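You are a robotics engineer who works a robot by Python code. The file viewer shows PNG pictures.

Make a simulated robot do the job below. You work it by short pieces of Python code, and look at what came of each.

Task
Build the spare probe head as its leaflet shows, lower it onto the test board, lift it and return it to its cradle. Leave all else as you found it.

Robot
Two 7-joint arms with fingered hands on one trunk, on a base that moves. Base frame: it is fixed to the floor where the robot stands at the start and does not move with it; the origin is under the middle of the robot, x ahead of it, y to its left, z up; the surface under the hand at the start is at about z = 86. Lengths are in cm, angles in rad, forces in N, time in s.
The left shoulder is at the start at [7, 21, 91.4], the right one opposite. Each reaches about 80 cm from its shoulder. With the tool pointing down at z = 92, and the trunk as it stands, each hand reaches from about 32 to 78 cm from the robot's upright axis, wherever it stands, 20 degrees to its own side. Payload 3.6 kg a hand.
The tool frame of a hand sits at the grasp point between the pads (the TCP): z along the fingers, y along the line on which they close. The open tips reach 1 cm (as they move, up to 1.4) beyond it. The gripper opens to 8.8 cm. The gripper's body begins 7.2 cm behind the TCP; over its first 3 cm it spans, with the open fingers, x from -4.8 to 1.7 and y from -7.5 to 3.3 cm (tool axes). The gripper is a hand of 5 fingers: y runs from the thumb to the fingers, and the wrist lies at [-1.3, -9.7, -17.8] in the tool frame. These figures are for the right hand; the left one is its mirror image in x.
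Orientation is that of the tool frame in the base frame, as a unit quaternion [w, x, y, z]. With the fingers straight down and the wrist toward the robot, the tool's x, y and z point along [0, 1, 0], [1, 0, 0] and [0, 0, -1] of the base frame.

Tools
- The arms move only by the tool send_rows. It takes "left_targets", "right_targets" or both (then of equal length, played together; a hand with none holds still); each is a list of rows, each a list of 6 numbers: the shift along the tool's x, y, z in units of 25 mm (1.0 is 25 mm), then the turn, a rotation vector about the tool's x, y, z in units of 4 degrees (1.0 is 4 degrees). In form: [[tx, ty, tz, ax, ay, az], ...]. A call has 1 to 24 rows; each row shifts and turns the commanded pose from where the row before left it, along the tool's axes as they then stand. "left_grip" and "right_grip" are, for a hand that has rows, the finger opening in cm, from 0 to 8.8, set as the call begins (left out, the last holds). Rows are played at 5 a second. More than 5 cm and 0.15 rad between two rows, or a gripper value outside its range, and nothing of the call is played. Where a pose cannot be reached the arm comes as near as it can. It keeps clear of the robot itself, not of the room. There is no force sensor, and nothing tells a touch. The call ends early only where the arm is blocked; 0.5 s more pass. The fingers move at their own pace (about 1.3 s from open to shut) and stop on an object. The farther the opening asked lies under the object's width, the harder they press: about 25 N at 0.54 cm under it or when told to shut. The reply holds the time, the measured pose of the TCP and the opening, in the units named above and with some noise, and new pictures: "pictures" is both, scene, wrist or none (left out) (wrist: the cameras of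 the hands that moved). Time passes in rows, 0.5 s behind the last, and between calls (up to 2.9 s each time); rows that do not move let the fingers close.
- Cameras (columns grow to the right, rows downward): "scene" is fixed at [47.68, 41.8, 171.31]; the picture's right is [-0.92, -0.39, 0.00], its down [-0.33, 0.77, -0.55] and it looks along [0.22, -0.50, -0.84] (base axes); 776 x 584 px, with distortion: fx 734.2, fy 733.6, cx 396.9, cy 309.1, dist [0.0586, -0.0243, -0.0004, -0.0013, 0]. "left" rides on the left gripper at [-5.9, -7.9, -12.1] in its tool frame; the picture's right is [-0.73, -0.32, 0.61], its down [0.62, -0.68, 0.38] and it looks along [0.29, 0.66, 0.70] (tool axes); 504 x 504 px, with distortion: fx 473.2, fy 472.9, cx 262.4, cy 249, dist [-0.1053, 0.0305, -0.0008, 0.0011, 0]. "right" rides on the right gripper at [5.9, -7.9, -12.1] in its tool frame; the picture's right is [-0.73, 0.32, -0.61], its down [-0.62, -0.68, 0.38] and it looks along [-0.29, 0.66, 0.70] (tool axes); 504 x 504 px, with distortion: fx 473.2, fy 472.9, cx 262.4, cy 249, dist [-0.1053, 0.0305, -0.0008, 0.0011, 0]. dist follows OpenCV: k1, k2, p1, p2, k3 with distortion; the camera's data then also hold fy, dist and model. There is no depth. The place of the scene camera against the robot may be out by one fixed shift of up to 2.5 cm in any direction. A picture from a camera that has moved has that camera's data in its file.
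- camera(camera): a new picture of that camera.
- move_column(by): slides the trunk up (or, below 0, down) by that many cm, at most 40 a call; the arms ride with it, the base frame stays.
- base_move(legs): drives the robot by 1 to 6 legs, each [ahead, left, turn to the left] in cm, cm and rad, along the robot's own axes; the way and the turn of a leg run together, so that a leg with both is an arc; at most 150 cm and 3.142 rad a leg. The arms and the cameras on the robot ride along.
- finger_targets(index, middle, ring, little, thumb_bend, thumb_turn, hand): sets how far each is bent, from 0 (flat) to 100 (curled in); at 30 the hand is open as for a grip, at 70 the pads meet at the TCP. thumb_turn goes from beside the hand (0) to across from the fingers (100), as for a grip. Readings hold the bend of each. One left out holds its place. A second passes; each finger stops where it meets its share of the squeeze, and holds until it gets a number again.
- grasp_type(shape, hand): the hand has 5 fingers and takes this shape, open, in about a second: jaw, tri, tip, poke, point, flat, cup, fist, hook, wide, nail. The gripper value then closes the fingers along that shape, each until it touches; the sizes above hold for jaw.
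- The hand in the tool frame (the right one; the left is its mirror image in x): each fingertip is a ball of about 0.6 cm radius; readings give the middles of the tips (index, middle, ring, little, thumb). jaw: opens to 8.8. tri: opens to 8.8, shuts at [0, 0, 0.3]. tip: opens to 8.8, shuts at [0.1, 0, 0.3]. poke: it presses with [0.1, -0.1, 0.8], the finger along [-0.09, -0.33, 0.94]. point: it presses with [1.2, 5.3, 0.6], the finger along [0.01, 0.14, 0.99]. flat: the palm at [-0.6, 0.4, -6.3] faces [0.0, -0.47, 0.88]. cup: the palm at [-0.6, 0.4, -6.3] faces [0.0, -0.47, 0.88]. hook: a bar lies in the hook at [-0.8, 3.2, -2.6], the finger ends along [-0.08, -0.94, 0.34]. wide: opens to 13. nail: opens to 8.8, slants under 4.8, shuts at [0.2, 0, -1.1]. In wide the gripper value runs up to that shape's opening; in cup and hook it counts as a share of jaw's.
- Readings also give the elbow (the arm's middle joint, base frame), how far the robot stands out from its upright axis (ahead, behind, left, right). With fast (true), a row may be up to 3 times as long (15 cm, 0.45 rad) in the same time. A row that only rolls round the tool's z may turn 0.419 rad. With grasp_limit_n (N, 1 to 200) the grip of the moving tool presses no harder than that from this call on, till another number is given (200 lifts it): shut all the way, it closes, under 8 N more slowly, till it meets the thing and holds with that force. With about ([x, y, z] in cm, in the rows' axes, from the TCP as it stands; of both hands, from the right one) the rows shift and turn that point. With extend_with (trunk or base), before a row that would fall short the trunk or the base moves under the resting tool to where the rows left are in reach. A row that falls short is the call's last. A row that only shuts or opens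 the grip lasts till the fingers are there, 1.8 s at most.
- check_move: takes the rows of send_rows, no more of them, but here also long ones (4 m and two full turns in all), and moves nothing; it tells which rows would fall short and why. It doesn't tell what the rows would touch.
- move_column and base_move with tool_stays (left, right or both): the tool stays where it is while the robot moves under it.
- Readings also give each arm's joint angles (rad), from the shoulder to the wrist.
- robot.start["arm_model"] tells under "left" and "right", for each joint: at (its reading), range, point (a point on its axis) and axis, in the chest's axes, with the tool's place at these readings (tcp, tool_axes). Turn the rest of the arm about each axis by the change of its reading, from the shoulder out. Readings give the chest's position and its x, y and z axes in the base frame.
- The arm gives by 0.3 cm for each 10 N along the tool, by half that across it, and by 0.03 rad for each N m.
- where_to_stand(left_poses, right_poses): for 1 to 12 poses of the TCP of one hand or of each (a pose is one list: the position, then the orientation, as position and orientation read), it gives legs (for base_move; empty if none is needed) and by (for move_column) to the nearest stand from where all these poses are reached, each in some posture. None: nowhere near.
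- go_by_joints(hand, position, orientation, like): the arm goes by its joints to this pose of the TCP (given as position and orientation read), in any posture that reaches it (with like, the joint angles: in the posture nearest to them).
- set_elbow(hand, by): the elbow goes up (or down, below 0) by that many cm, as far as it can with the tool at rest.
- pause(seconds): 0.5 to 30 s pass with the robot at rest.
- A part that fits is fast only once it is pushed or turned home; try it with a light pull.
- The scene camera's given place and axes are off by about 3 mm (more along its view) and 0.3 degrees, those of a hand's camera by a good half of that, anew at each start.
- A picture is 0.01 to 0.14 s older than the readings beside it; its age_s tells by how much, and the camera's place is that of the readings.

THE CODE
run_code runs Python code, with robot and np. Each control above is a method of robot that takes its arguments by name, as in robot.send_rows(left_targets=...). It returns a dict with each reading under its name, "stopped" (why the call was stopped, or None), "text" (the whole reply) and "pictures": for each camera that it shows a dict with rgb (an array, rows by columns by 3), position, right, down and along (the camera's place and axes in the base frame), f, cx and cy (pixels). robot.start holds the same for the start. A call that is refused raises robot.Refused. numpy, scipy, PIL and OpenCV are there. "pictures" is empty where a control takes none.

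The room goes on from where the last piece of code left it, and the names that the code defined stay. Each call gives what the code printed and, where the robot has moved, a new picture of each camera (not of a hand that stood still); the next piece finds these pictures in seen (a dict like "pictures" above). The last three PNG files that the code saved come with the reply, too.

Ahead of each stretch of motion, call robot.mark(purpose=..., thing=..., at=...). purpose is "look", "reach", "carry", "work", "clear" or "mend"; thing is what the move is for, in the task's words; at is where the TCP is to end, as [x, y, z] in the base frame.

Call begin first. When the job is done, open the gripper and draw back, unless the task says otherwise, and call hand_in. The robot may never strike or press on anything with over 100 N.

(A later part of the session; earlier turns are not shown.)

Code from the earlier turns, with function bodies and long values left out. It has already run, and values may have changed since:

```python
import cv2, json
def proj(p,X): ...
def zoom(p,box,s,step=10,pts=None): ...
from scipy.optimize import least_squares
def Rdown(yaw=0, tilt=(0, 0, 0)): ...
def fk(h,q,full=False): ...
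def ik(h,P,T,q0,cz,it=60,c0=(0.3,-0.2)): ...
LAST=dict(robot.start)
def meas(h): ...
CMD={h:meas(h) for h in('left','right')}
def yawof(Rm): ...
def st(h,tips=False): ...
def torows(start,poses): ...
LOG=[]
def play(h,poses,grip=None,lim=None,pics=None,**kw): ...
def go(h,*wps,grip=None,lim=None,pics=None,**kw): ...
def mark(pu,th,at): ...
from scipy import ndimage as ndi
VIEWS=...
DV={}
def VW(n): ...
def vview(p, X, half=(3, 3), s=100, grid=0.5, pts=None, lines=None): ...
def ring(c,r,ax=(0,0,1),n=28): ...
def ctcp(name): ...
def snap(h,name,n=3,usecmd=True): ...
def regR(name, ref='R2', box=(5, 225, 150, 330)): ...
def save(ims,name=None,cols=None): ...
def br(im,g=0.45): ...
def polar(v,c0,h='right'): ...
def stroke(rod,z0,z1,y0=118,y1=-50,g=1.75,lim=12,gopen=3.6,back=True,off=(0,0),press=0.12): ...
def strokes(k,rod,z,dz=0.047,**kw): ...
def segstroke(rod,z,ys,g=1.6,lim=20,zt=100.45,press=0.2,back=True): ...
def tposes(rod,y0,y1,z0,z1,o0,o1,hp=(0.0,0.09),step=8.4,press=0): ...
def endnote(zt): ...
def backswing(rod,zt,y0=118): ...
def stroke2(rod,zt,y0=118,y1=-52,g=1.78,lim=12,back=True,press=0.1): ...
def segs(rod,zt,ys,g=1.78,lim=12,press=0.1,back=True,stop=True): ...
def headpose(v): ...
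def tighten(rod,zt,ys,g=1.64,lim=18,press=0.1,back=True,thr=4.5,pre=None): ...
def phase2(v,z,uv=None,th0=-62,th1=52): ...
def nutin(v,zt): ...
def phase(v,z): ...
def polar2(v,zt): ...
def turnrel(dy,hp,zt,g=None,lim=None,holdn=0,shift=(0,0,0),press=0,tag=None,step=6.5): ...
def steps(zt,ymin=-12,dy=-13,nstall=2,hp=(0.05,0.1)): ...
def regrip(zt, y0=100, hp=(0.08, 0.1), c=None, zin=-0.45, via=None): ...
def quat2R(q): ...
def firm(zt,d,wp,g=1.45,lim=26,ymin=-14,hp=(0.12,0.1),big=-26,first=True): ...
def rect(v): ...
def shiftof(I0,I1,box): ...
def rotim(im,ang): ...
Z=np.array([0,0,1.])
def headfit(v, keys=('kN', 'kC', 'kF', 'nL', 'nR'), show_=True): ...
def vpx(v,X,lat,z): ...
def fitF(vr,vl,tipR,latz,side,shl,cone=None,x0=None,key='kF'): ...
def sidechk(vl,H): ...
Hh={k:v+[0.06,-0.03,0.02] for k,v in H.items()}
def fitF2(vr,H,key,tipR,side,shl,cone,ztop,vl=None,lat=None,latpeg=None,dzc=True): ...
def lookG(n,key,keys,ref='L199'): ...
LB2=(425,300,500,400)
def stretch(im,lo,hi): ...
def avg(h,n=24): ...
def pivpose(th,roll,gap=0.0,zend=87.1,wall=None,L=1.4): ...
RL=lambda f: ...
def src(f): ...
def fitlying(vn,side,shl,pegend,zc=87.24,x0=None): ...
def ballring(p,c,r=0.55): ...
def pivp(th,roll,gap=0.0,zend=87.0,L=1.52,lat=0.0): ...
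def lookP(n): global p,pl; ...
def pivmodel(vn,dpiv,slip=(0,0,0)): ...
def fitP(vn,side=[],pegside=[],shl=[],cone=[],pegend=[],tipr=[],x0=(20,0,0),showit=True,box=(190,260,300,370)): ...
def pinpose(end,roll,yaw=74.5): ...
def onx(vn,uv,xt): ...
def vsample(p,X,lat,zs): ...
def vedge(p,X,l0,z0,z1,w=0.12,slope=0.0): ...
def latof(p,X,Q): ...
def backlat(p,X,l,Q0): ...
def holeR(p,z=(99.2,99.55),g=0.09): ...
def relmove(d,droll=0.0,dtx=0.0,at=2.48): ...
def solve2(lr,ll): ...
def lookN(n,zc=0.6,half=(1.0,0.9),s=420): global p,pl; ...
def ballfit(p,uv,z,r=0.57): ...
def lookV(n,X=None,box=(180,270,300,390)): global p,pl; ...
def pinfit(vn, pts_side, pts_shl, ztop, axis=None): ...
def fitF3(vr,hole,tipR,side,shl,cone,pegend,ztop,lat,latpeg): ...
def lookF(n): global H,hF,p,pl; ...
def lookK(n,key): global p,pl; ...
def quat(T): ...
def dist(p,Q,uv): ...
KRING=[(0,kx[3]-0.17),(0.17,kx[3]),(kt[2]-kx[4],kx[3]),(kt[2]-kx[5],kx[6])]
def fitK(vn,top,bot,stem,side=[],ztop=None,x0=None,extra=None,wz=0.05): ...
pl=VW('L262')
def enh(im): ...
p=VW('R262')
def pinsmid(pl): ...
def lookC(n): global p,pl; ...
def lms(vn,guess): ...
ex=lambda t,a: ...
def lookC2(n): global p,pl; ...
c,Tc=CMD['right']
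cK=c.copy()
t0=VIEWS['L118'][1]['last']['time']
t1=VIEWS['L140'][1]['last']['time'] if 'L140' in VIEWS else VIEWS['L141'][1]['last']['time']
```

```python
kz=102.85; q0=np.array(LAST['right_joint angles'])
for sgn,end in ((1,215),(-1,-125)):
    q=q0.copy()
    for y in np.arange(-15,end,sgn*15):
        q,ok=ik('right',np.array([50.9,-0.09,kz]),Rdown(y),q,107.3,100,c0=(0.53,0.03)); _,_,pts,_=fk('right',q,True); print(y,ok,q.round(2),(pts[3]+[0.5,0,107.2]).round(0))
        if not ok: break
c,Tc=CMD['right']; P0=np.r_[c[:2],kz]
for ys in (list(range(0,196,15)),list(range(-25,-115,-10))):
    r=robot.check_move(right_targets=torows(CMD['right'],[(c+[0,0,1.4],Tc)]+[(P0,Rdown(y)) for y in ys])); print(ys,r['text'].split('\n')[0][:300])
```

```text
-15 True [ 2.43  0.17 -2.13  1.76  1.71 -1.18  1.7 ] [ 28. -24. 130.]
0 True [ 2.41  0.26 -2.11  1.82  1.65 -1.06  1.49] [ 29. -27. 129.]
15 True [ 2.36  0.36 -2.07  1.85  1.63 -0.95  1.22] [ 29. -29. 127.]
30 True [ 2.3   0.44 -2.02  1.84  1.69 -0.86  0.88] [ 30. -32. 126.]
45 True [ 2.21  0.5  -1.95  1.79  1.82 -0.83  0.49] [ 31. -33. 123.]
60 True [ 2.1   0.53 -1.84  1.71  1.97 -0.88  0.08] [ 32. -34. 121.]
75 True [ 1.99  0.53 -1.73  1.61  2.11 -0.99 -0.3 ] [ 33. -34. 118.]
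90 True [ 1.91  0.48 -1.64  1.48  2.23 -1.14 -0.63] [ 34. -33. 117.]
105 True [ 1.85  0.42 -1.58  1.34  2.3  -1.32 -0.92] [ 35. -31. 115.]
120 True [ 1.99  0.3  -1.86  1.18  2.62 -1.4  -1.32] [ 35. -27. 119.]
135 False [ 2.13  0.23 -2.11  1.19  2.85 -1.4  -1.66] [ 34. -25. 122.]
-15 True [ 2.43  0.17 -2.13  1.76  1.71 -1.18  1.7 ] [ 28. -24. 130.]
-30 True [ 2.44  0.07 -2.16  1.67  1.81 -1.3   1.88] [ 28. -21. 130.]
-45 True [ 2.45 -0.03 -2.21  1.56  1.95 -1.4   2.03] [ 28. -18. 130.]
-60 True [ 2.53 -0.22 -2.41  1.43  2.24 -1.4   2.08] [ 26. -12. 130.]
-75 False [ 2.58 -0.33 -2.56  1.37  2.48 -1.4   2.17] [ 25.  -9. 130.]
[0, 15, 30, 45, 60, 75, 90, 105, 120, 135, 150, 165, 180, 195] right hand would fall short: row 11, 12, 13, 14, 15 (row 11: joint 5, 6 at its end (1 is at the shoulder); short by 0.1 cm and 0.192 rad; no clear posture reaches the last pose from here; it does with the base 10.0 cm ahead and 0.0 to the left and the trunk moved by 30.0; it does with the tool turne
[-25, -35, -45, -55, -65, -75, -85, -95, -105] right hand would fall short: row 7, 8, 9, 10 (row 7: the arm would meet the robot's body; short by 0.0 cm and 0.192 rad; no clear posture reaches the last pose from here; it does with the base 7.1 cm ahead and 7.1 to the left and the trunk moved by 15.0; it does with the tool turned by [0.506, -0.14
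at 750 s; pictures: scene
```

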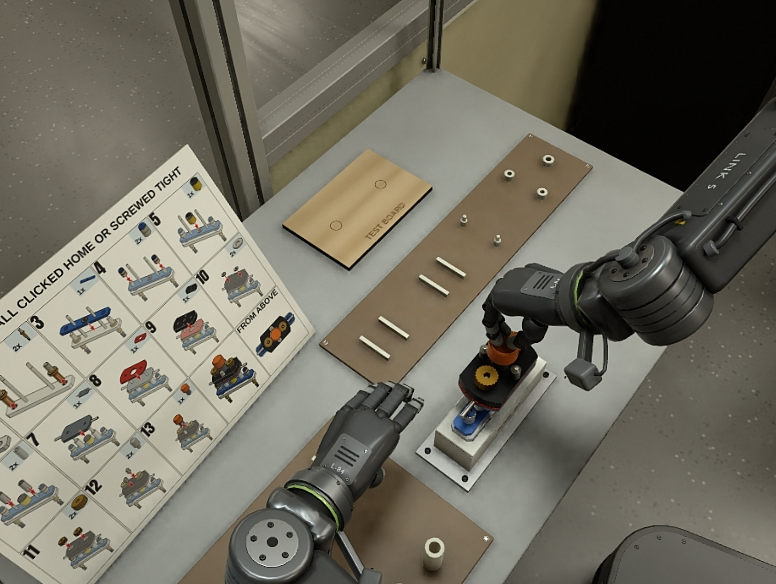

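```python
Pl,Tl=meas('left'); ql=np.array(LAST['left_joint angles'])
for dx in (0,5,8):
    for dz in (0,6,12,18,24,30):
        out=[]
        qs,ok=ik('right',np.array([50.9-dx,-0.09,kz]),Rdown(20),[2.3,0.4,-2.0,1.85,1.65,-0.9,1.1],107.3+dz,200,c0=(0.53,0.03))
        for sgn in (1,-1):
            q=qs.copy(); y=20; last=q
            while abs(y)<260:
                q,ok=ik('right',np.array([50.9-dx,-0.09,kz]),Rdown(y+5*sgn),q,107.3+dz,40,c0=(0.53,0.03))
                if not ok or abs(q[5])>1.395 or abs(q[6])>2.9: break
                y+=5*sgn; last=q
            out.append((y,last.round(1)))
        qq,okl=ik('left',Pl-[dx,0,0],Tl,[1.6,0.65,-1.6,1.1,2.7,-1.3,-1.5],107.3+dz,300,c0=(0.53,0.03))
        print(dx,dz,out[0][0],out[1][0],out[0][1],out[1][1],'left',okl,qq.round(2))
```

```text
0 0 110 -35 [ 1.8  0.4 -1.5  1.3  2.3 -1.4 -1. ] [ 2.4  0.1 -2.1  1.6  1.8 -1.4  1.9] left True [ 1.59  0.67 -1.55  1.    2.81 -1.4  -1.47]
0 6 115 -40 [ 1.7  0.4 -1.6  1.3  2.3 -1.3 -1.1] [ 2.3  0.  -2.2  1.7  1.7 -1.4  2.1] left True [ 1.49  0.66 -1.56  0.99  2.8  -1.37 -1.58]
0 12 125 -40 [ 1.7  0.3 -1.7  1.2  2.3 -1.4 -1.4] [ 2.1  0.  -2.2  1.7  1.6 -1.4  2.2] left True [ 1.38  0.63 -1.57  0.93  2.8  -1.36 -1.69]
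0 18 130 -40 [ 1.6  0.3 -1.7  1.2  2.3 -1.3 -1.5] [ 2.   0.  -2.2  1.7  1.4 -1.4  2.3] left True [ 1.28  0.55 -1.57  0.78  2.8  -1.39 -1.81]
0 24 135 -35 [ 1.5  0.2 -1.8  1.1  2.2 -1.3 -1.7] [ 1.8  0.  -2.2  1.7  1.2 -1.4  2.3] left False [ 1.2   0.47 -1.63  0.62  2.85 -1.4  -1.95]
0 30 145 -30 [ 1.4  0.1 -2.   0.8 -0.7  1.4  1.1] [ 1.6  0.1 -2.2  1.6  1.  -1.4  2.3] left False [ 1.11  0.38 -1.63  0.46  2.85 -1.4  -2.06]
5 0 115 -35 [ 1.8  0.5 -1.5  1.5  2.3 -1.3 -1. ] [ 2.5  0.1 -2.1  1.8  1.9 -1.4  2.1] left True [ 1.59  0.85 -1.55  1.35  2.8  -1.24 -1.42]
5 6 125 -40 [ 1.8  0.4 -1.6  1.5  2.3 -1.3 -1.2] [ 2.4  0.  -2.1  1.9  1.8 -1.4  2.3] left True [ 1.48  0.85 -1.56  1.34  2.79 -1.21 -1.53]
5 12 135 -40 [ 1.7  0.4 -1.7  1.4  2.3 -1.3 -1.4] [ 2.2  0.  -2.1  1.9  1.6 -1.4  2.4] left True [ 1.37  0.82 -1.57  1.29  2.79 -1.19 -1.65]
5 18 145 -30 [ 1.6  0.3 -1.8  1.4  2.3 -1.4 -1.6] [ 2.   0.1 -2.1  1.9  1.3 -1.4  2.4] left True [ 1.26  0.77 -1.58  1.19  2.79 -1.2  -1.77]
5 24 150 -25 [ 1.5  0.3 -1.8  1.3  2.2 -1.4 -1.8] [ 1.8  0.1 -2.2  1.9  1.1 -1.4  2.4] left True [ 1.16  0.68 -1.59  1.03  2.79 -1.24 -1.9 ]
5 30 175 -20 [ 1.6 -0.1 -2.5  1.  -0.4  1.4  0.7] [ 1.6  0.1 -2.2  1.9  0.9 -1.4  2.3] left True [ 1.06  0.55 -1.59  0.77  2.81 -1.32 -2.03]
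8 0 120 -35 [ 1.9  0.5 -1.5  1.6  2.4 -1.3 -1. ] [ 2.6  0.1 -2.1  1.9  1.9 -1.4  2.1] left True [ 1.6   0.95 -1.55  1.52  2.8  -1.17 -1.39]
8 6 135 -40 [ 1.8  0.4 -1.6  1.6  2.4 -1.4 -1.3] [ 2.4  0.  -2.1  1.9  1.8 -1.4  2.3] left True [ 1.48  0.94 -1.57  1.51  2.79 -1.14 -1.51]
8 12 145 -35 [ 1.7  0.4 -1.7  1.5  2.4 -1.4 -1.5] [ 2.2  0.  -2.1  2.   1.6 -1.4  2.4] left True [ 1.37  0.91 -1.59  1.46  2.78 -1.12 -1.64]
8 18 150 -25 [ 1.6  0.3 -1.8  1.5  2.3 -1.4 -1.6] [ 2.   0.1 -2.1  2.1  1.3 -1.4  2.4] left True [ 1.25  0.86 -1.6   1.37  2.78 -1.12 -1.76]
8 24 185 -15 [ 1.8 -0.  -2.4  1.3 -0.5  1.4  0.7] [ 1.8  0.1 -2.2  2.1  1.  -1.4  2.4] left True [ 1.14  0.79 -1.6   1.23  2.79 -1.14 -1.89]
8 30 200 -10 [ 1.7 -0.2 -2.5  1.1 -0.5  1.4  0.5] [ 1.6  0.1 -2.2  2.   0.8 -1.3  2.3] left True [ 1.04  0.68 -1.6   1.02  2.8  -1.2  -2.02]
at 750 s; pictures: none, as the robot has not moved
```

```python
c,Tc=CMD['right']; cc=np.array([51.27,-0.25,103.05]); 
def swing(c0,c1,y0,y1,hp=(0.1,0.1),step=14):
    n=int(np.ceil(abs(y1-y0)/step))+1; w=np.ones(n); w[0]=w[-1]=0.5; u=np.cumsum(w)/w.sum()
    return [(c0+(c1-c0)*t-Rdown(y0+(y1-y0)*t)@np.r_[hp,0],Rdown(y0+(y1-y0)*t)) for t in u]
up=[(cK+[0,0,-0.6],Tc),(cK+[0,0,0.0],Tc),(cK+[0,0,0.3],Tc)]
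sw=swing(np.r_[cc[:2],cK[2]+0.3],np.r_[cc[:2],cK[2]+0.3],-15.5,116); n=len(sw)
sw=[(P+[0,0,(cc[2]-cK[2]-0.3)*np.clip((i+1-5)/(n-5),0,1)],T) for i,(P,T) in enumerate(sw)]
r=robot.check_move(right_targets=torows(CMD['right'],up+sw)); print(r['text'].split('\n')[0])
r=robot.check_move(right_targets=torows(CMD['right'],up+sw[1::2]+[sw[-1]]+swing(cc,cc,116,-48,step=20))); print(r['text'].split('\n')[0])
mark('reach','orange knob, to screw it in',cc)
play('right',up); play('right',sw,grip=4.3,lim=30,fast=True); st('right',True); print([l for l in LAST['text'].split('\n') if 'reach' in l])
def orange(p):
    im=p['rgb'].astype(np.float32); return (im[...,0]-im[...,2])/(im.sum(-1)+15)
def knobfit(vn,ztop,x0=(0.1,0.1),png=False):
    p=VW(vn); P,T=ctcp(vn); O=orange(p); c=P+T@np.r_[x0,0]; c[2]=ztop
    for rng in (22,8,4):
        A=[];B=[];pts=[]
        d=c-p['position']; az=np.arctan2(d[1],d[0])
        for dz,ths in ((KRING[2][0],np.radians(np.arange(105,205,6))),(0.17,np.radians(np.arange(-25,80,6)))):
            for th in ths+az:
                e=np.array([np.cos(th),np.sin(th),0]); Q=c-[0,0,dz]+1.70*e; u0=proj(p,Q); u1=proj(p,Q+0.1*e); ut=proj(p,Q+0.1*np.cross(Z,e))-u0; nn=np.array([ut[1],-ut[0]]); nn/=np.linalg.norm(nn); nn*=np.sign(nn@(u1-u0))
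                s=np.arange(-rng,rng,0.25); uv=(u0+s[:,None]*nn).astype(np.float32); v=cv2.remap(O,uv[None,:,0],uv[None,:,1],cv2.INTER_LINEAR)[0]; g=-np.gradient(ndi.gaussian_filter1d(v,3)); i=g.argmax()
                if v[max(i-10,0)]>0.38 and g[i]>0.008 and 1<i<len(s)-2:
                    A.append([nn@(proj(p,Q+[0.1,0,0])-u0)*10,nn@(proj(p,Q+[0,0.1,0])-u0)*10]); B.append(s[i]); pts.append(u0+s[i]*nn)
        A=np.array(A); B=np.array(B); x=least_squares(lambda x:A@x-B,[0,0],loss='soft_l1',f_scale=0.7).x; c[:2]+=x
    res=np.abs(A@x-B)
    if png: save([br(zoom(p,(140,255,320,420),5,10,pts=np.r_[np.array(pts),proj(p,ring(c-[0,0,0.17],1.7,n=24))]),0.6)])
    return T.T@(c-P),len(B),round(float(np.median(res)),2)
snap('right','R268',6); snap('left','L268',10,usecmd=False); regR('L268',ref='L199',box=LB2); pl=VW('L268'); print(knobfit('R268',103.8,png=True))
save([br(vview(pl,Hh['kC']+[0,0,3.5],(3.0,3.6),120,0.25),0.45)])
```

```text
every row is in reach
every row is in reach
right t 754.1 p [ 50.8   -0.15 103.33] yaw 116.2 err [-0.604  0.146  0.28 ] rot [0.33 0.08 0.24] w 4.05 q [1.929, 0.349, -1.714, 1.227, 2.487, -1.401, -1.183] cz 107.43
  tips [[0.74, 2.76, 0.29], [-0.74, 2.72, 0.41], [-2.08, -0.69, -4.67], [-3.0, -0.69, -5.21], [-0.14, -2.73, 0.36]] bend [51.0, 50.0, 95.0, 97.0, 53.0, 100.0]
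[]
shift -1.25 -0.0 q 0.94
(array([-0.102, -0.047, -0.621]), 27, 0.35)
at 754 s; pictures: scene, right, p0388.png, p0389.png
```

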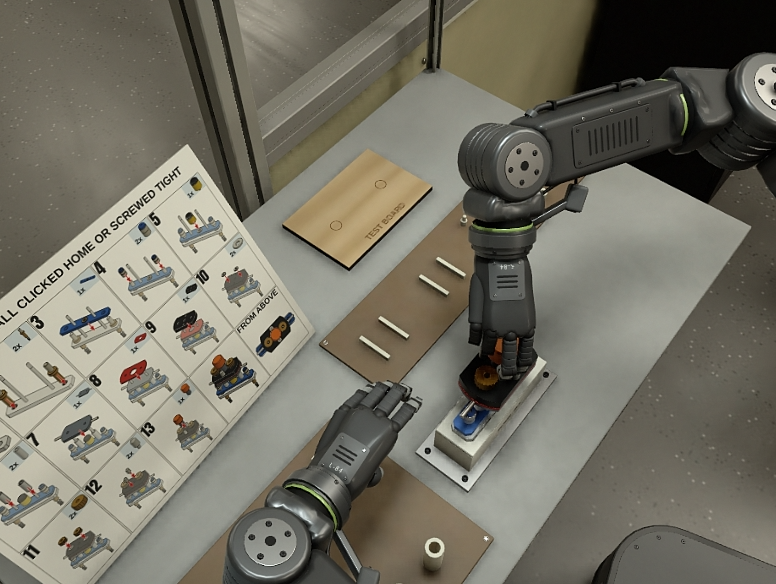

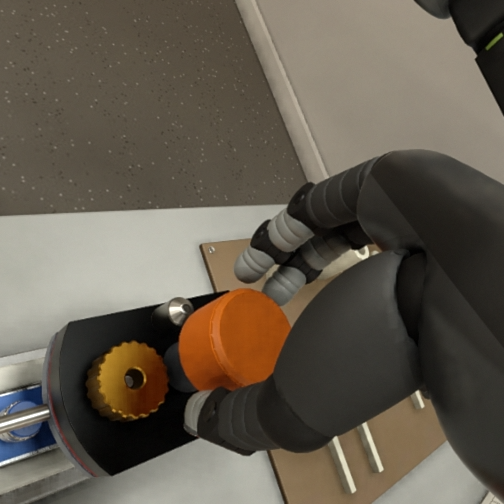

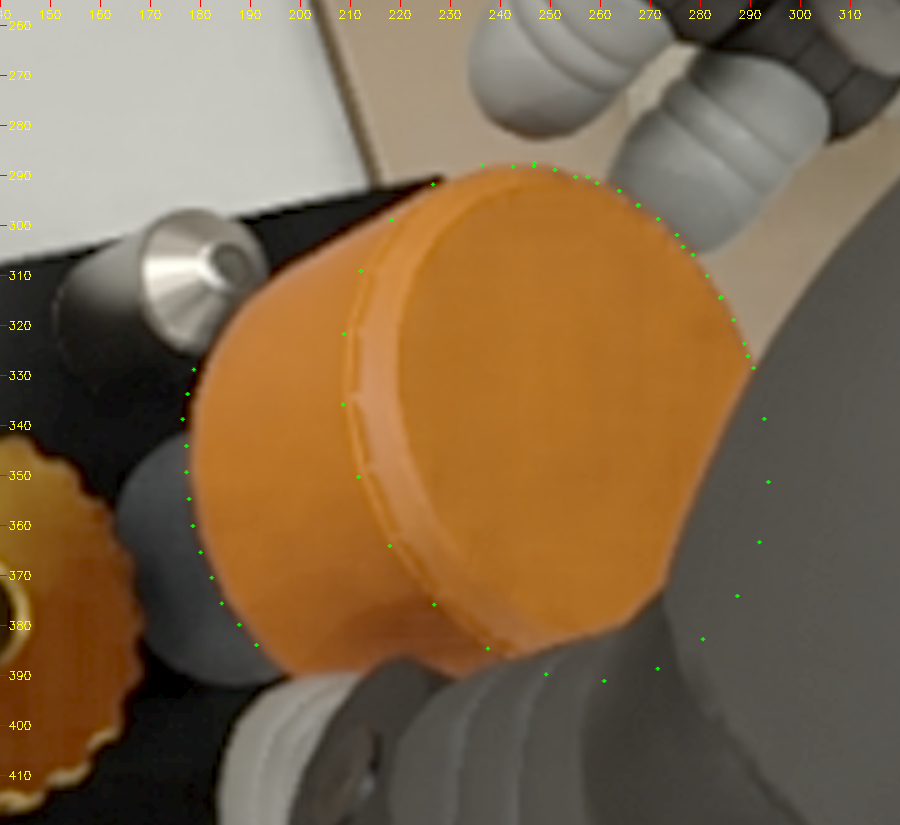

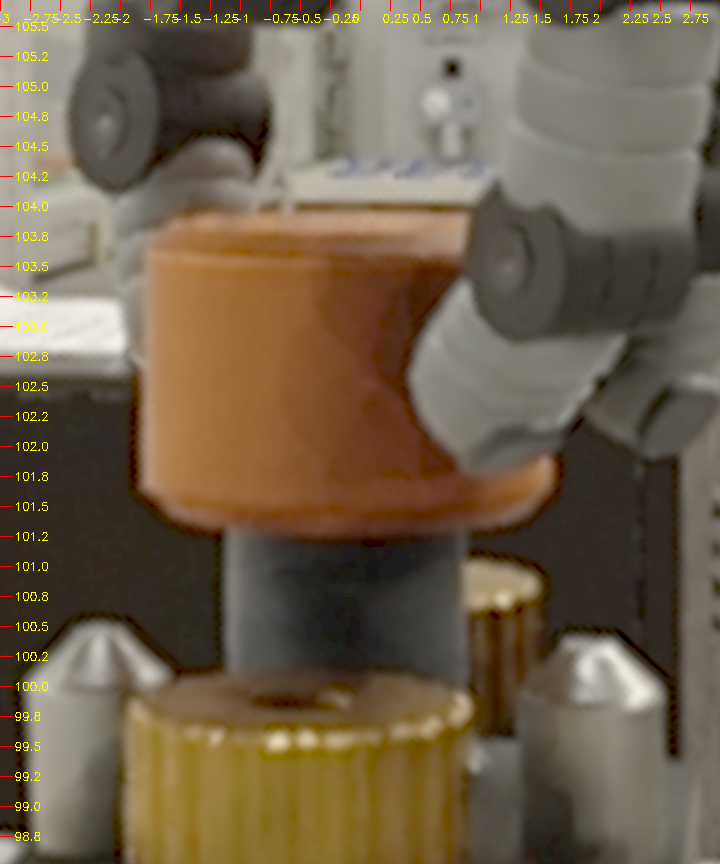

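```python
def zedge(p,X,l0,l1,z0,w=0.2,f=None):
    zs=np.arange(z0-w-0.1,z0+w+0.1,0.005); S_,_=vsample(p,X,np.linspace(l0,l1,15),zs); pr=S_.mean(1); pr=pr.sum(1) if f is None else f(pr)
    g=np.abs(np.gradient(ndi.gaussian_filter1d(pr,4))); i=np.argmax(g*(np.abs(zs-z0)<w)); k=slice(max(i-10,0),i+11); wg=np.maximum(g[k]-0.5*g[i],0); return float((zs[k]*wg).sum()/wg.sum())
def kheight(vn,guess):
    q=VW(vn); X=Hh['kC']; a=zedge(q,X,-2.25,-2.05,100.55,0.12); b=zedge(q,X,1.85,2.05,100.45,0.12); k=zedge(q,X,-0.7,0.3,guess,0.15,lambda pr:pr[:,0]-pr[:,2]); return round(k-(a+b)/2,3),round(a,2),round(b,2)
print([kheight(v,101.27) for v in ('L264','L265','L266','L267','L268')])
hp=np.array([0.03,0.03]); P,T=CMD['right']; c0=P+T@np.array([-0.10,-0.05,0]); c0[2]-=0.05; c1=c0+[-0.08,0.0,-0.06]; print(c0)
mark('work','orange knob, screw in',c1)
st0=(c0-T@np.r_[hp,0],T)
play('right',[st0]*3,grip=2.72,lim=9); st('right',True)
play('right',swing(c0,c1,116,-48,hp,step=7.8)); st('right',True)
snap('right','R269',6); snap('left','L269',12,usecmd=False); regR('L269',ref='L199',box=LB2); pl=VW('L269'); print(knobfit('R269',103.75,png=True),kheight('L269',101.22))
save([br(vview(VW(v),Hh['kC']+[0,0,3.5],(3.0,3.6),120,0.25),0.45) for v in ('L268','L269')])
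```

```text
[(0.84, 100.46, 100.37), (0.857, 100.49, 100.39), (0.859, 100.48, 100.39), (0.843, 100.44, 100.37), (0.84, 100.51, 100.37)]
[ 51.516  -0.297 103.   ]
right t 755.3 p [ 51.05  -0.08 103.23] yaw 116.1 err [-0.506  0.231  0.23 ] rot [ 0.25 -0.06  0.13] w 2.88 q [1.925, 0.344, -1.712, 1.215, 2.484, -1.405, -1.185] cz 107.43
  tips [[0.7, 2.03, 0.27], [-0.67, 2.08, 0.26], [-2.04, -0.57, -4.95], [-2.98, -0.67, -5.51], [0.1, -2.15, 0.22]] bend [57.0, 58.0, 98.0, 99.0, 57.0, 100.0]
right t 760.4 p [ 50.93  -0.2  103.03] yaw -48.1 err [-0.463  0.095  0.09 ] rot [ 0.17  0.19 -0.06] w 2.93 q [2.47, -0.063, -2.244, 1.531, 1.998, -1.408, 2.039] cz 107.46
  tips [[0.71, 2.02, 0.28], [-0.72, 1.97, 0.2], [-2.11, -0.42, -5.51], [-3.13, -0.48, -5.89], [-0.06, -2.02, 0.22]] bend [57.0, 58.0, 100.0, 100.0, 57.0, 100.0]
shift -1.62 0.08 q 0.94
(array([ 0.143,  0.162, -0.744]), 25, 0.63) (0.814, 100.45, 100.4)
at 760 s; pictures: scene, right, p0390.png, p0391.png
```

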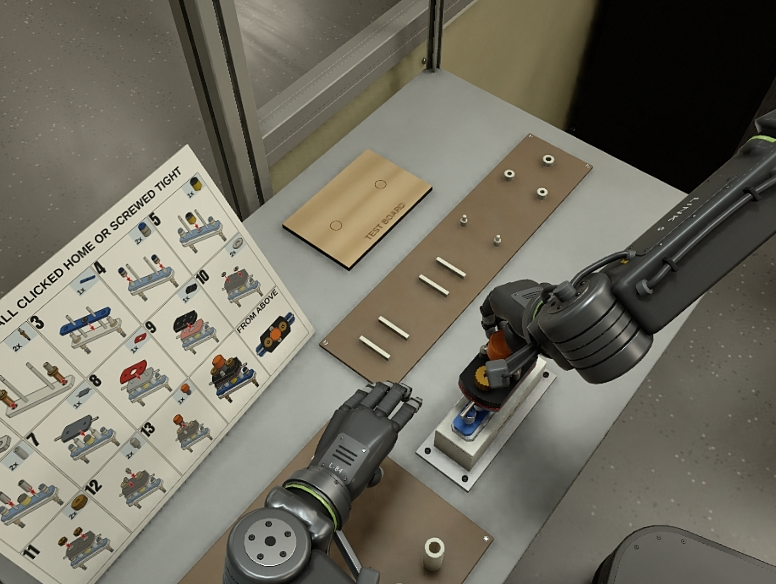

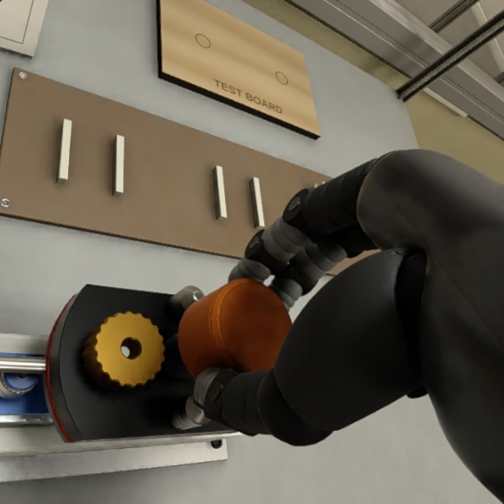

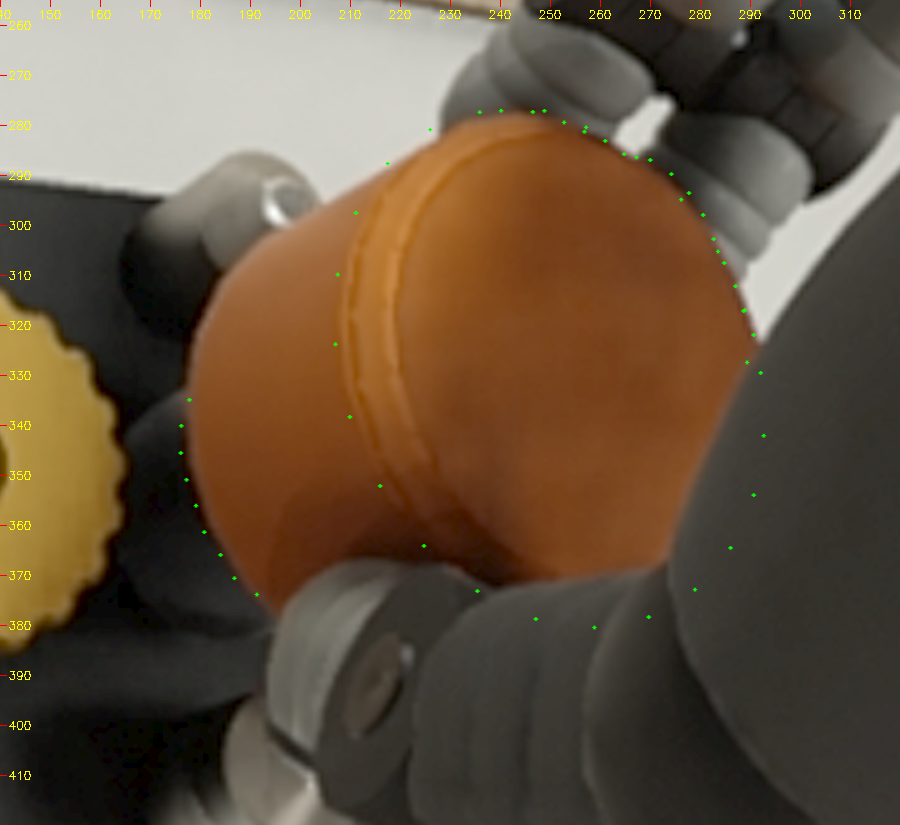

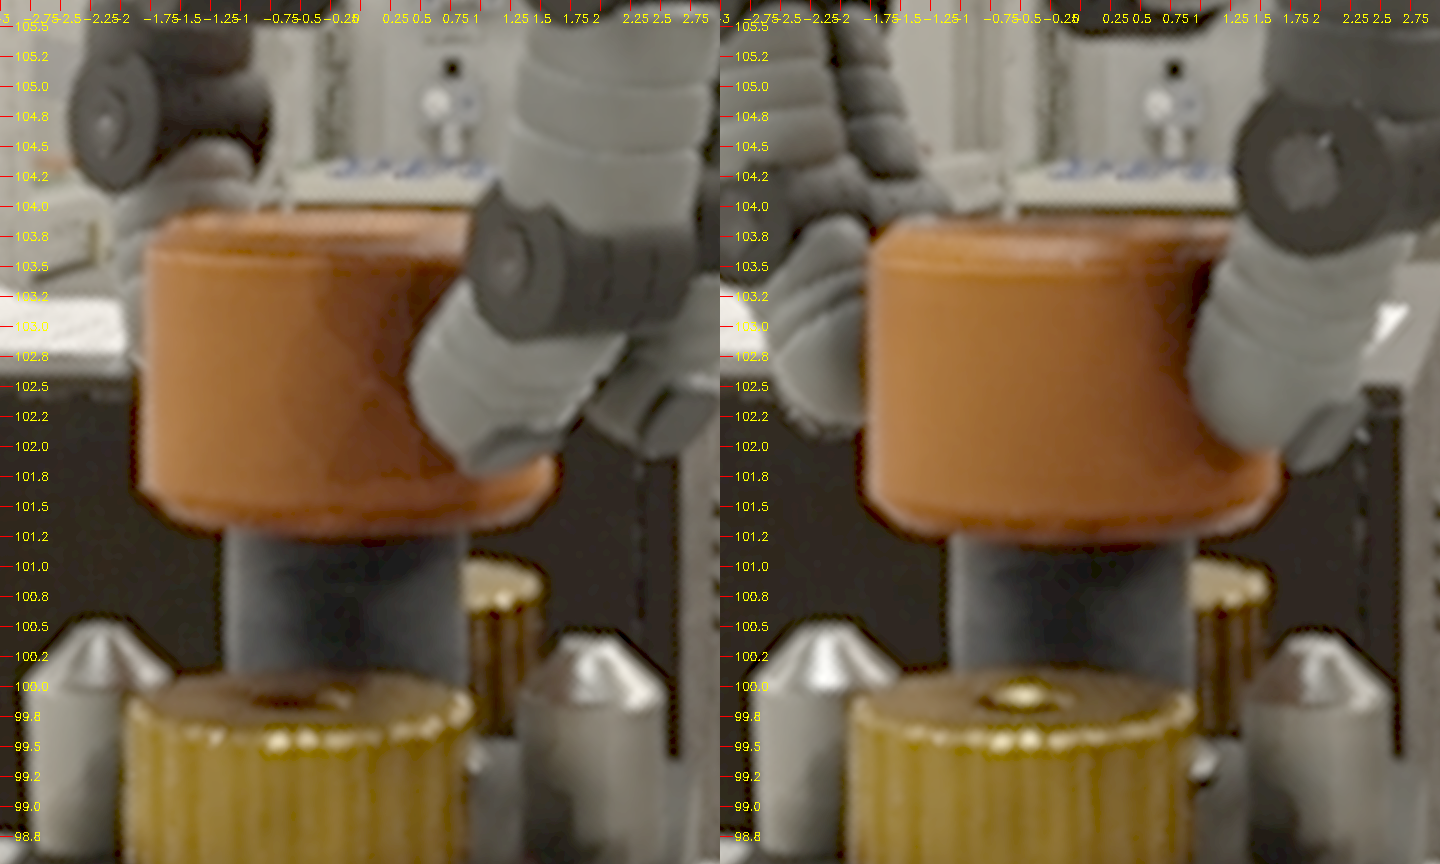

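```python
KN=[270]; KH=[0.814]
def cycle(g=2.72,lim=9,y0=116,y1=-48,dz=0.048,step=7.8):
    global c0,c1,pl
    ya=yawof(CMD['right'][1]); cs=CMD['right'][0]+CMD['right'][1]@np.r_[hp,0]; c0=np.r_[c0[:2],cs[2]]
    play('right',[CMD['right']]+swing(cs,c0+[-0.1,0,0],ya,y0,hp),grip=3.75,lim=30,fast=True)
    n=KN[0]; KN[0]+=1; snap('right',f'Ro{n}',3); zt=103.8+KH[-1]-0.85; o=knobfit(f'Ro{n}',zt); T=CMD['right'][1]; d=T@np.r_[o[0][:2]-hp,0]; print('open',o,d.round(2))
    assert np.linalg.norm(d)<0.5
    cs=c0+[-0.1,0,0]+d*0.9; c1=np.r_[c1[:2],c0[2]-dz]
    play('right',[(cs-T@np.r_[hp,0],T)]*3,grip=g,lim=lim)
    play('right',swing(cs,c1,y0,y1,hp,step=step))
    snap('right',f'R{n}',4); snap('left',f'L{n}',12,usecmd=False); regR(f'L{n}',ref='L199',box=LB2); h=kheight(f'L{n}',100.43+KH[-1]-dz); KH.append(h[0]); print(n,'end',knobfit(f'R{n}',zt-dz),h,'w',LAST['right_gripper_width'],np.array(LAST['right_fingertips'])[[0,1,4],:2].tolist())
    return n
c1=c1+[0.1,0,0]
for i in range(2): n=cycle()
save([br(vview(VW(f'L{k}'),Hh['kC']+[0,0,2.0],(3.0,5),100,0.25),0.45) for k in (n-2,n-1,n)])
```

```text
open (array([ 0.076,  0.067, -0.762]), 30, 0.23) [-0.06  0.01  0.  ]
shift -1.94 -0.11 q 0.94
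270 end (array([ 0.118,  0.07 , -0.759]), 24, 0.6) (0.734, 100.44, 100.4) w 2.82 [[0.79, 2.05], [-0.78, 2.04], [-0.01, -1.92]]
open (array([ 0.087,  0.023, -0.69 ]), 32, 0.26) [-0.05 -0.03  0.  ]
shift -1.94 -0.26 q 0.93
271 end (array([ 0.163,  0.111, -0.572]), 26, 0.48) (0.669, 100.44, 100.38) w 2.79 [[0.65, 2.07], [-0.74, 2.07], [-0.1, -2.08]]
at 782 s; pictures: scene, p0392.png
```

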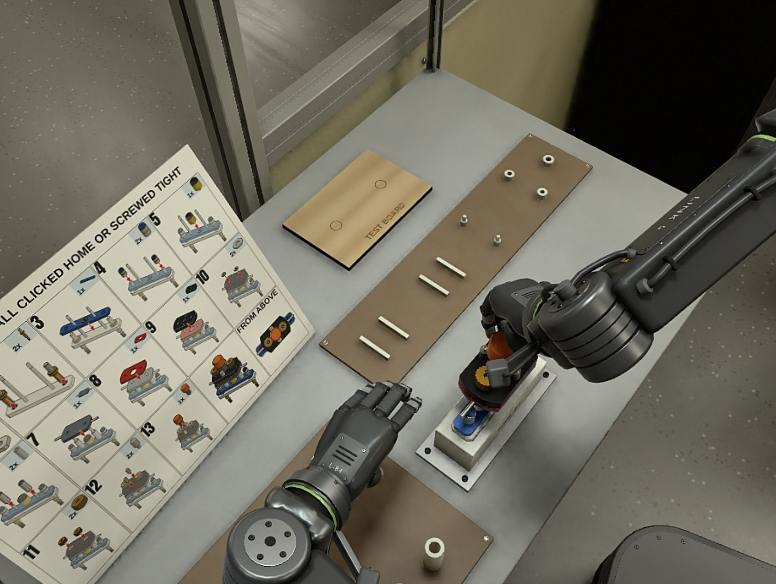

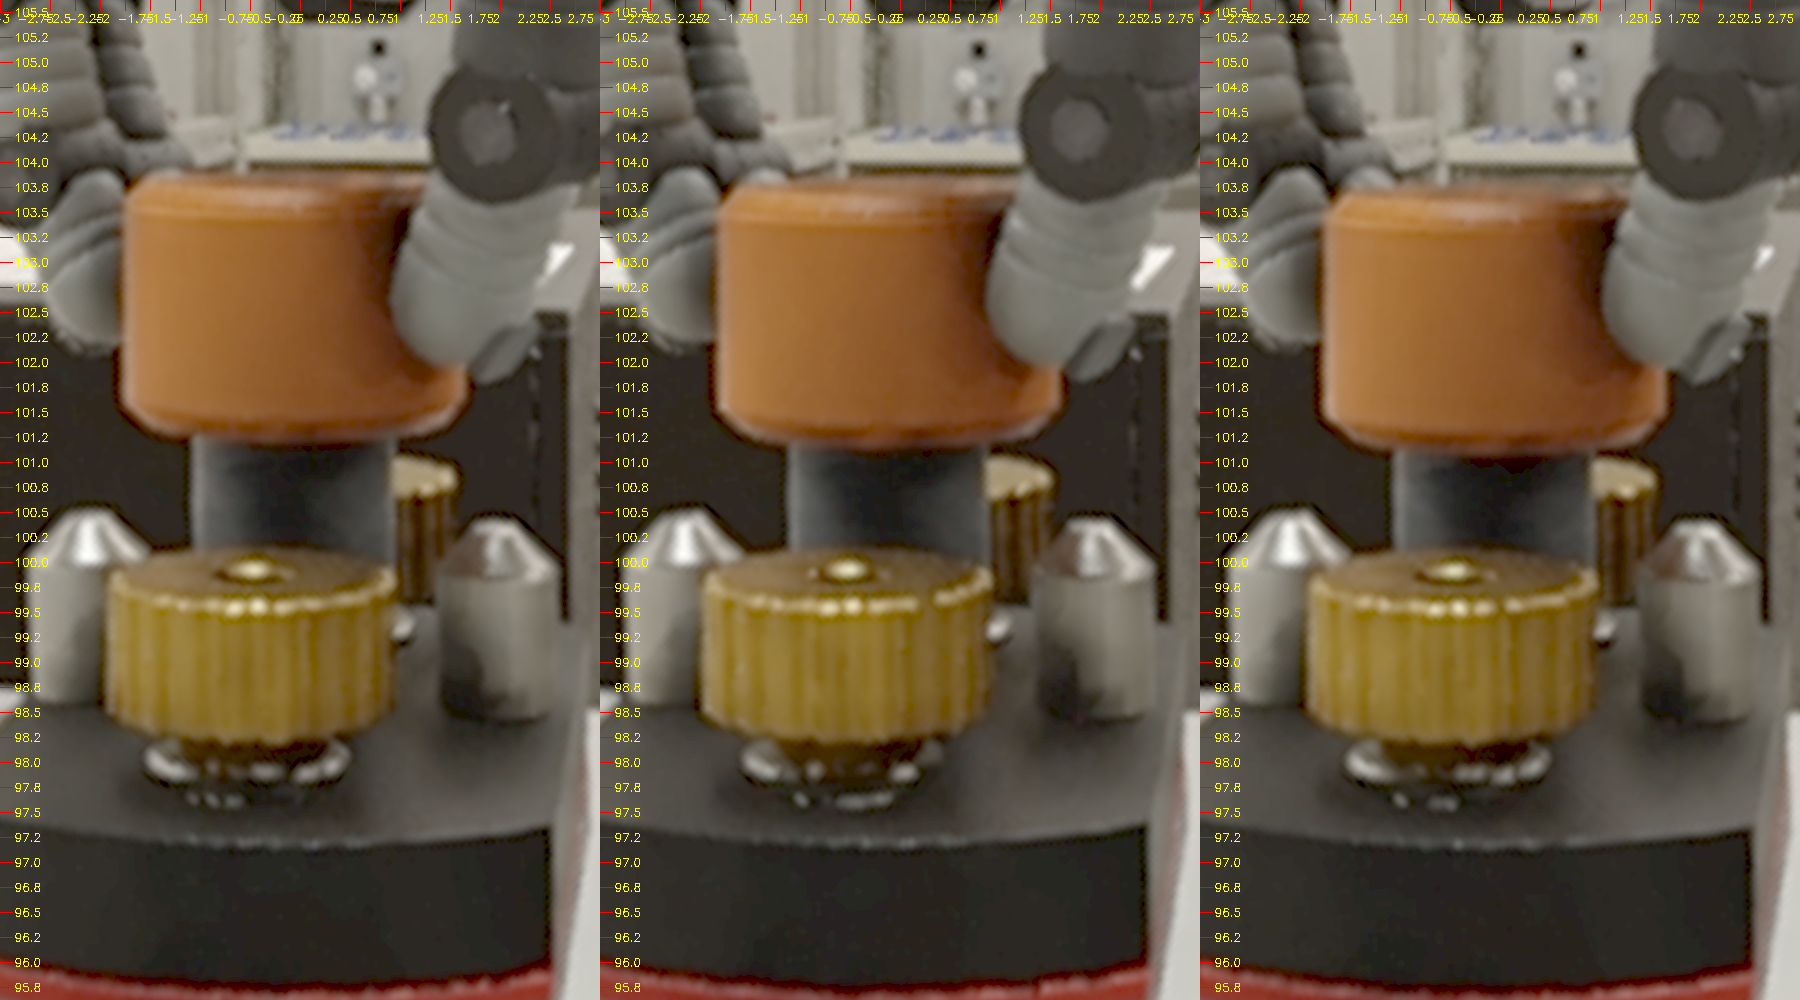

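```python
import inspect
print(KH, KN, c0, c1, hp)
print(st('right',True))
```

```text
[0.814, 0.734, 0.669] [272] [ 51.516  -0.297 102.892] [ 51.536  -0.297 102.844] [0.03 0.03]
right t 782.1 p [ 50.92  -0.17 103.19] yaw -47.4 err [-0.573  0.125  0.346] rot [-0.02  0.36  0.56] w 2.79 q [2.471, -0.059, -2.241, 1.531, 1.995, -1.408, 2.028] cz 107.36
  tips [[0.65, 2.07, 0.39], [-0.74, 2.07, 0.3], [-2.12, -0.41, -5.1], [-3.02, -0.61, -5.6], [-0.1, -2.08, 0.26]] bend [56.0, 57.0, 99.0, 100.0, 58.0, 100.0]
None
at 782 s; pictures: none, as the robot has not moved
```

```python
mark('work','orange knob, screw in',[50.9,-0.1,102.8])
for i in range(2):
    n=cycle(g=2.72,lim=9,y0=116,y1=-48,dz=0.07,step=7.8)
    st('right',False)
print(KH)
```

```text
open (array([ 0.091,  0.019, -0.471]), 32, 0.47) [-0.05 -0.04  0.  ]
shift -1.46 -1.18 q 0.93
272 end (array([ 0.126,  0.1  , -0.538]), 26, 0.33) (0.605, 100.47, 100.36) w 2.61 [[0.93, 2.04], [-0.74, 1.94], [0.11, -2.12]]
right t 793.1 p [ 50.96  -0.07 103.08] yaw -47.5 err [-0.533  0.225  0.306] rot [-0.19  0.17  0.45] w 2.61 q [2.471, -0.059, -2.241, 1.532, 1.993, -1.41, 2.03] cz 107.44
open (array([ 0.019, -0.024, -0.604]), 31, 0.23) [ 0.03 -0.04  0.  ]
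shift -1.81 -0.14 q 0.93
273 end (array([ 0.093,  0.121, -0.497]), 25, 0.3) (0.572, 100.43, 100.39) w 2.65 [[0.8, 1.93], [-0.74, 1.98], [-0.01, -2.01]]
right t 804.1 p [ 50.89  -0.1  103.11] yaw -47.4 err [-0.603  0.195  0.406] rot [0.17 0.19 0.56] w 2.65 q [2.468, -0.058, -2.238, 1.529, 1.993, -1.41, 2.03] cz 107.37
[0.814, 0.734, 0.669, 0.605, 0.572]
at 804 s; pictures: scene
```

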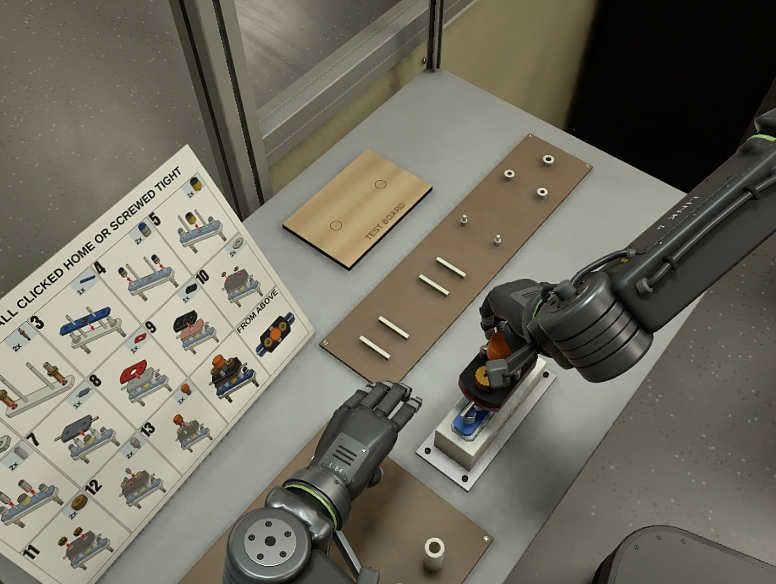

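```python
ims=[]
for n in ('L271','L272','L273'):
    try:
        ims.append(br(zoom(VW(n),(150,130,400,380),2,50),0.7))
    except Exception as e: print(n,e)
save([np.hstack([np.array(i) for i in ims])])
```

```text
at 804 s; pictures: p0393.png
```

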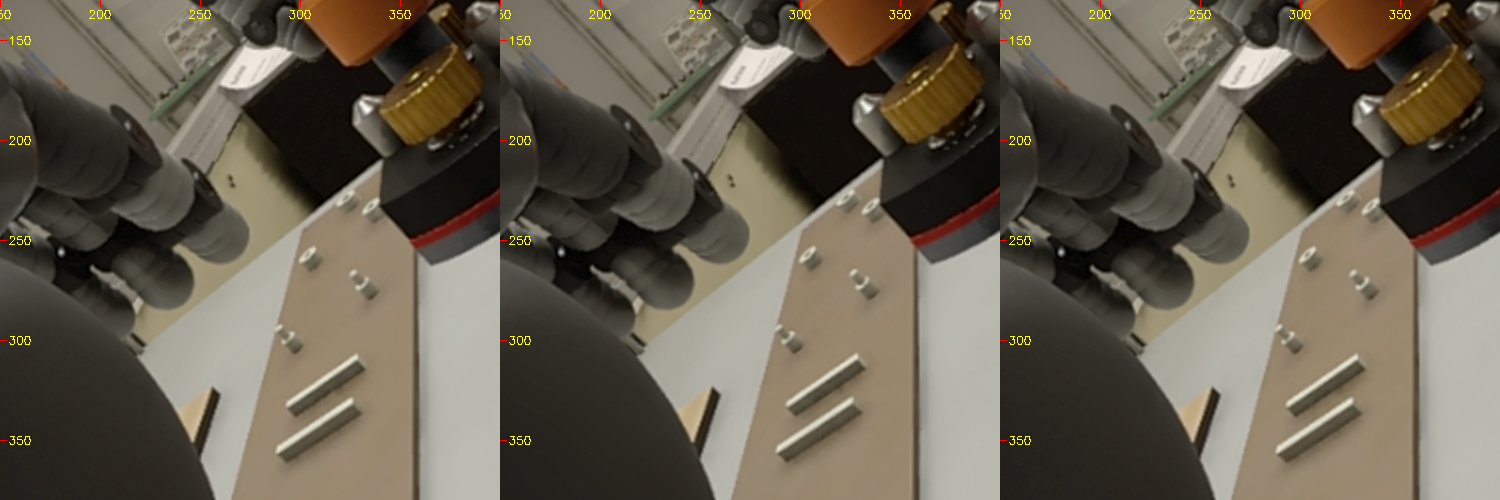

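```python
X=Hh['kC'].copy(); X[2]=100.3
ims=[br(vview(VW(n),X,(3.2,3.2),100),0.6) for n in ('L269','L271','L273')]
save(ims)
print(Hh)
for n in ('L269','L270','L271','L272','L273'):
    q=VW(n); print(n,[round(zedge(q,Hh['kC'],a,b,z,0.25,lambda pr:pr[:,0]-pr[:,2]),3) for a,b,z in ((-0.7,-0.3,101.1),(-0.2,0.2,101.1),(0.3,0.7,101.1))])
```

```text
{'kN': array([48.99 ,  0.585, 98.62 ]), 'kC': array([50.98 ,  0.014, 98.62 ]), 'kF': array([52.97 , -0.557, 98.62 ]), 'nL': array([ 51.752,   2.706, 100.46 ]), 'nR': array([ 50.208,  -2.678, 100.44 ])}
L269 [101.23, 101.222, 101.226]
L270 [101.161, 101.154, 101.177]
L271 [101.271, 101.075, 101.098]
L272 [101.027, 101.019, 101.038]
L273 [101.172, 100.987, 100.989]
at 804 s; pictures: p0394.png
```

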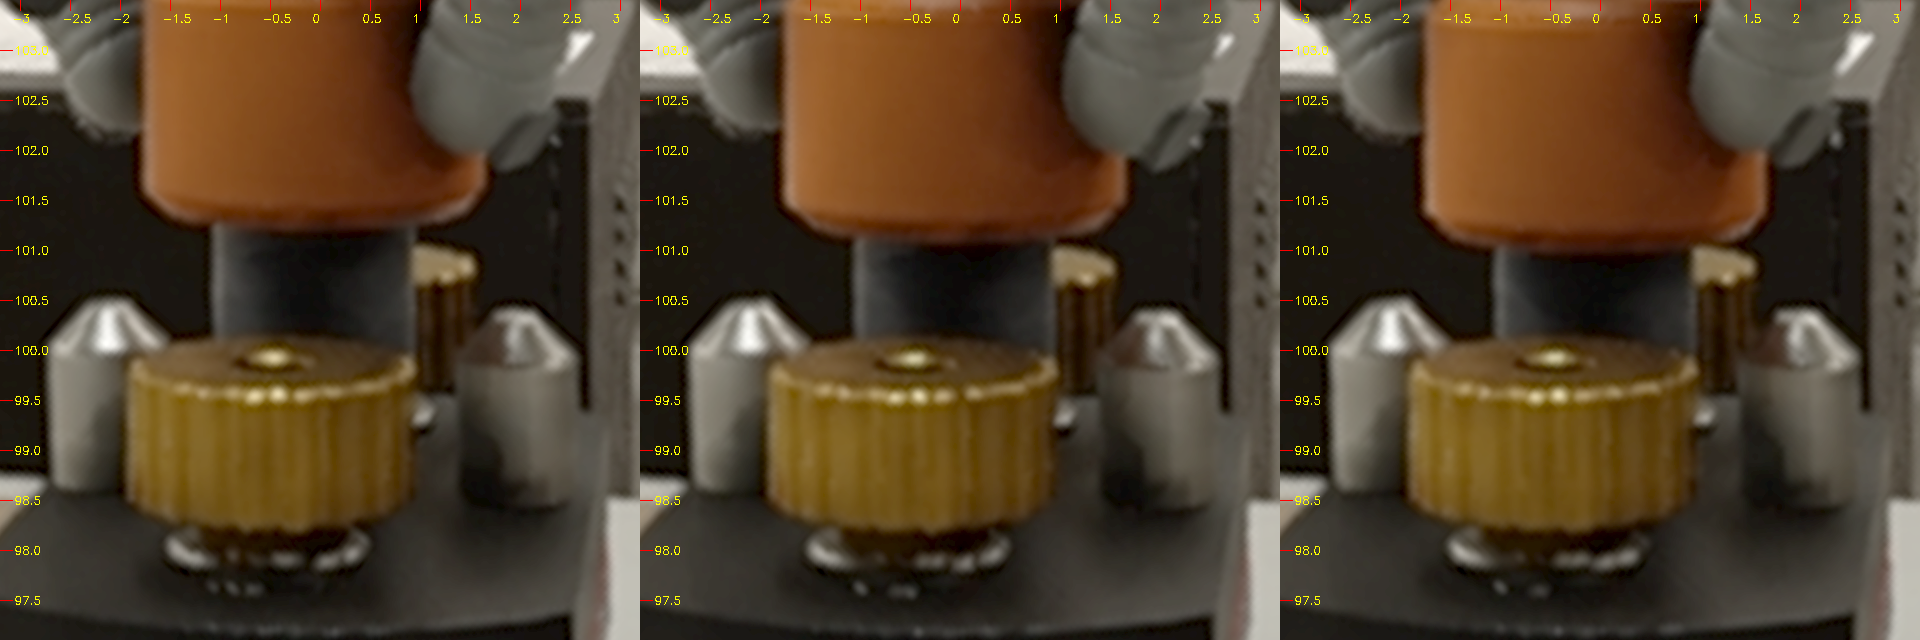

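```python
mark('work','orange knob, screw in',[50.9,-0.1,102.7])
n=cycle(g=2.72,lim=9,y0=116,y1=-48,dz=0.055,step=7.8)
st('right',False)
q=VW(f'L{n}'); print([round(zedge(q,Hh['kC'],a,b,100.93,0.15,lambda pr:pr[:,0]-pr[:,2]),3) for a,b in ((-0.7,-0.3),(-0.2,0.2),(0.3,0.7))]); print(KH)
save([br(vview(VW(f'L{k}'),X,(3.2,3.2),100),0.6) for k in (n-1,n)])
```

```text
open (array([-0.02 , -0.037, -0.554]), 29, 0.26) [ 0.07 -0.04  0.  ]
shift -1.11 -0.83 q 0.94
274 end (array([ 0.098,  0.029, -0.519]), 26, 0.29) (0.659, 100.5, 100.39) w 2.64 [[0.62, 2.05], [-0.76, 2.1], [0.01, -2.17]]
right t 815.1 p [ 51.03  -0.16 103.1 ] yaw -47.3 err [-0.463  0.135  0.451] rot [ 0.26 -0.02  0.71] w 2.64 q [2.468, -0.054, -2.236, 1.536, 1.984, -1.405, 2.037] cz 107.42
[100.975, 101.088, 101.096]
[0.814, 0.734, 0.669, 0.605, 0.572, 0.659]
at 815 s; pictures: scene, p0395.png
```

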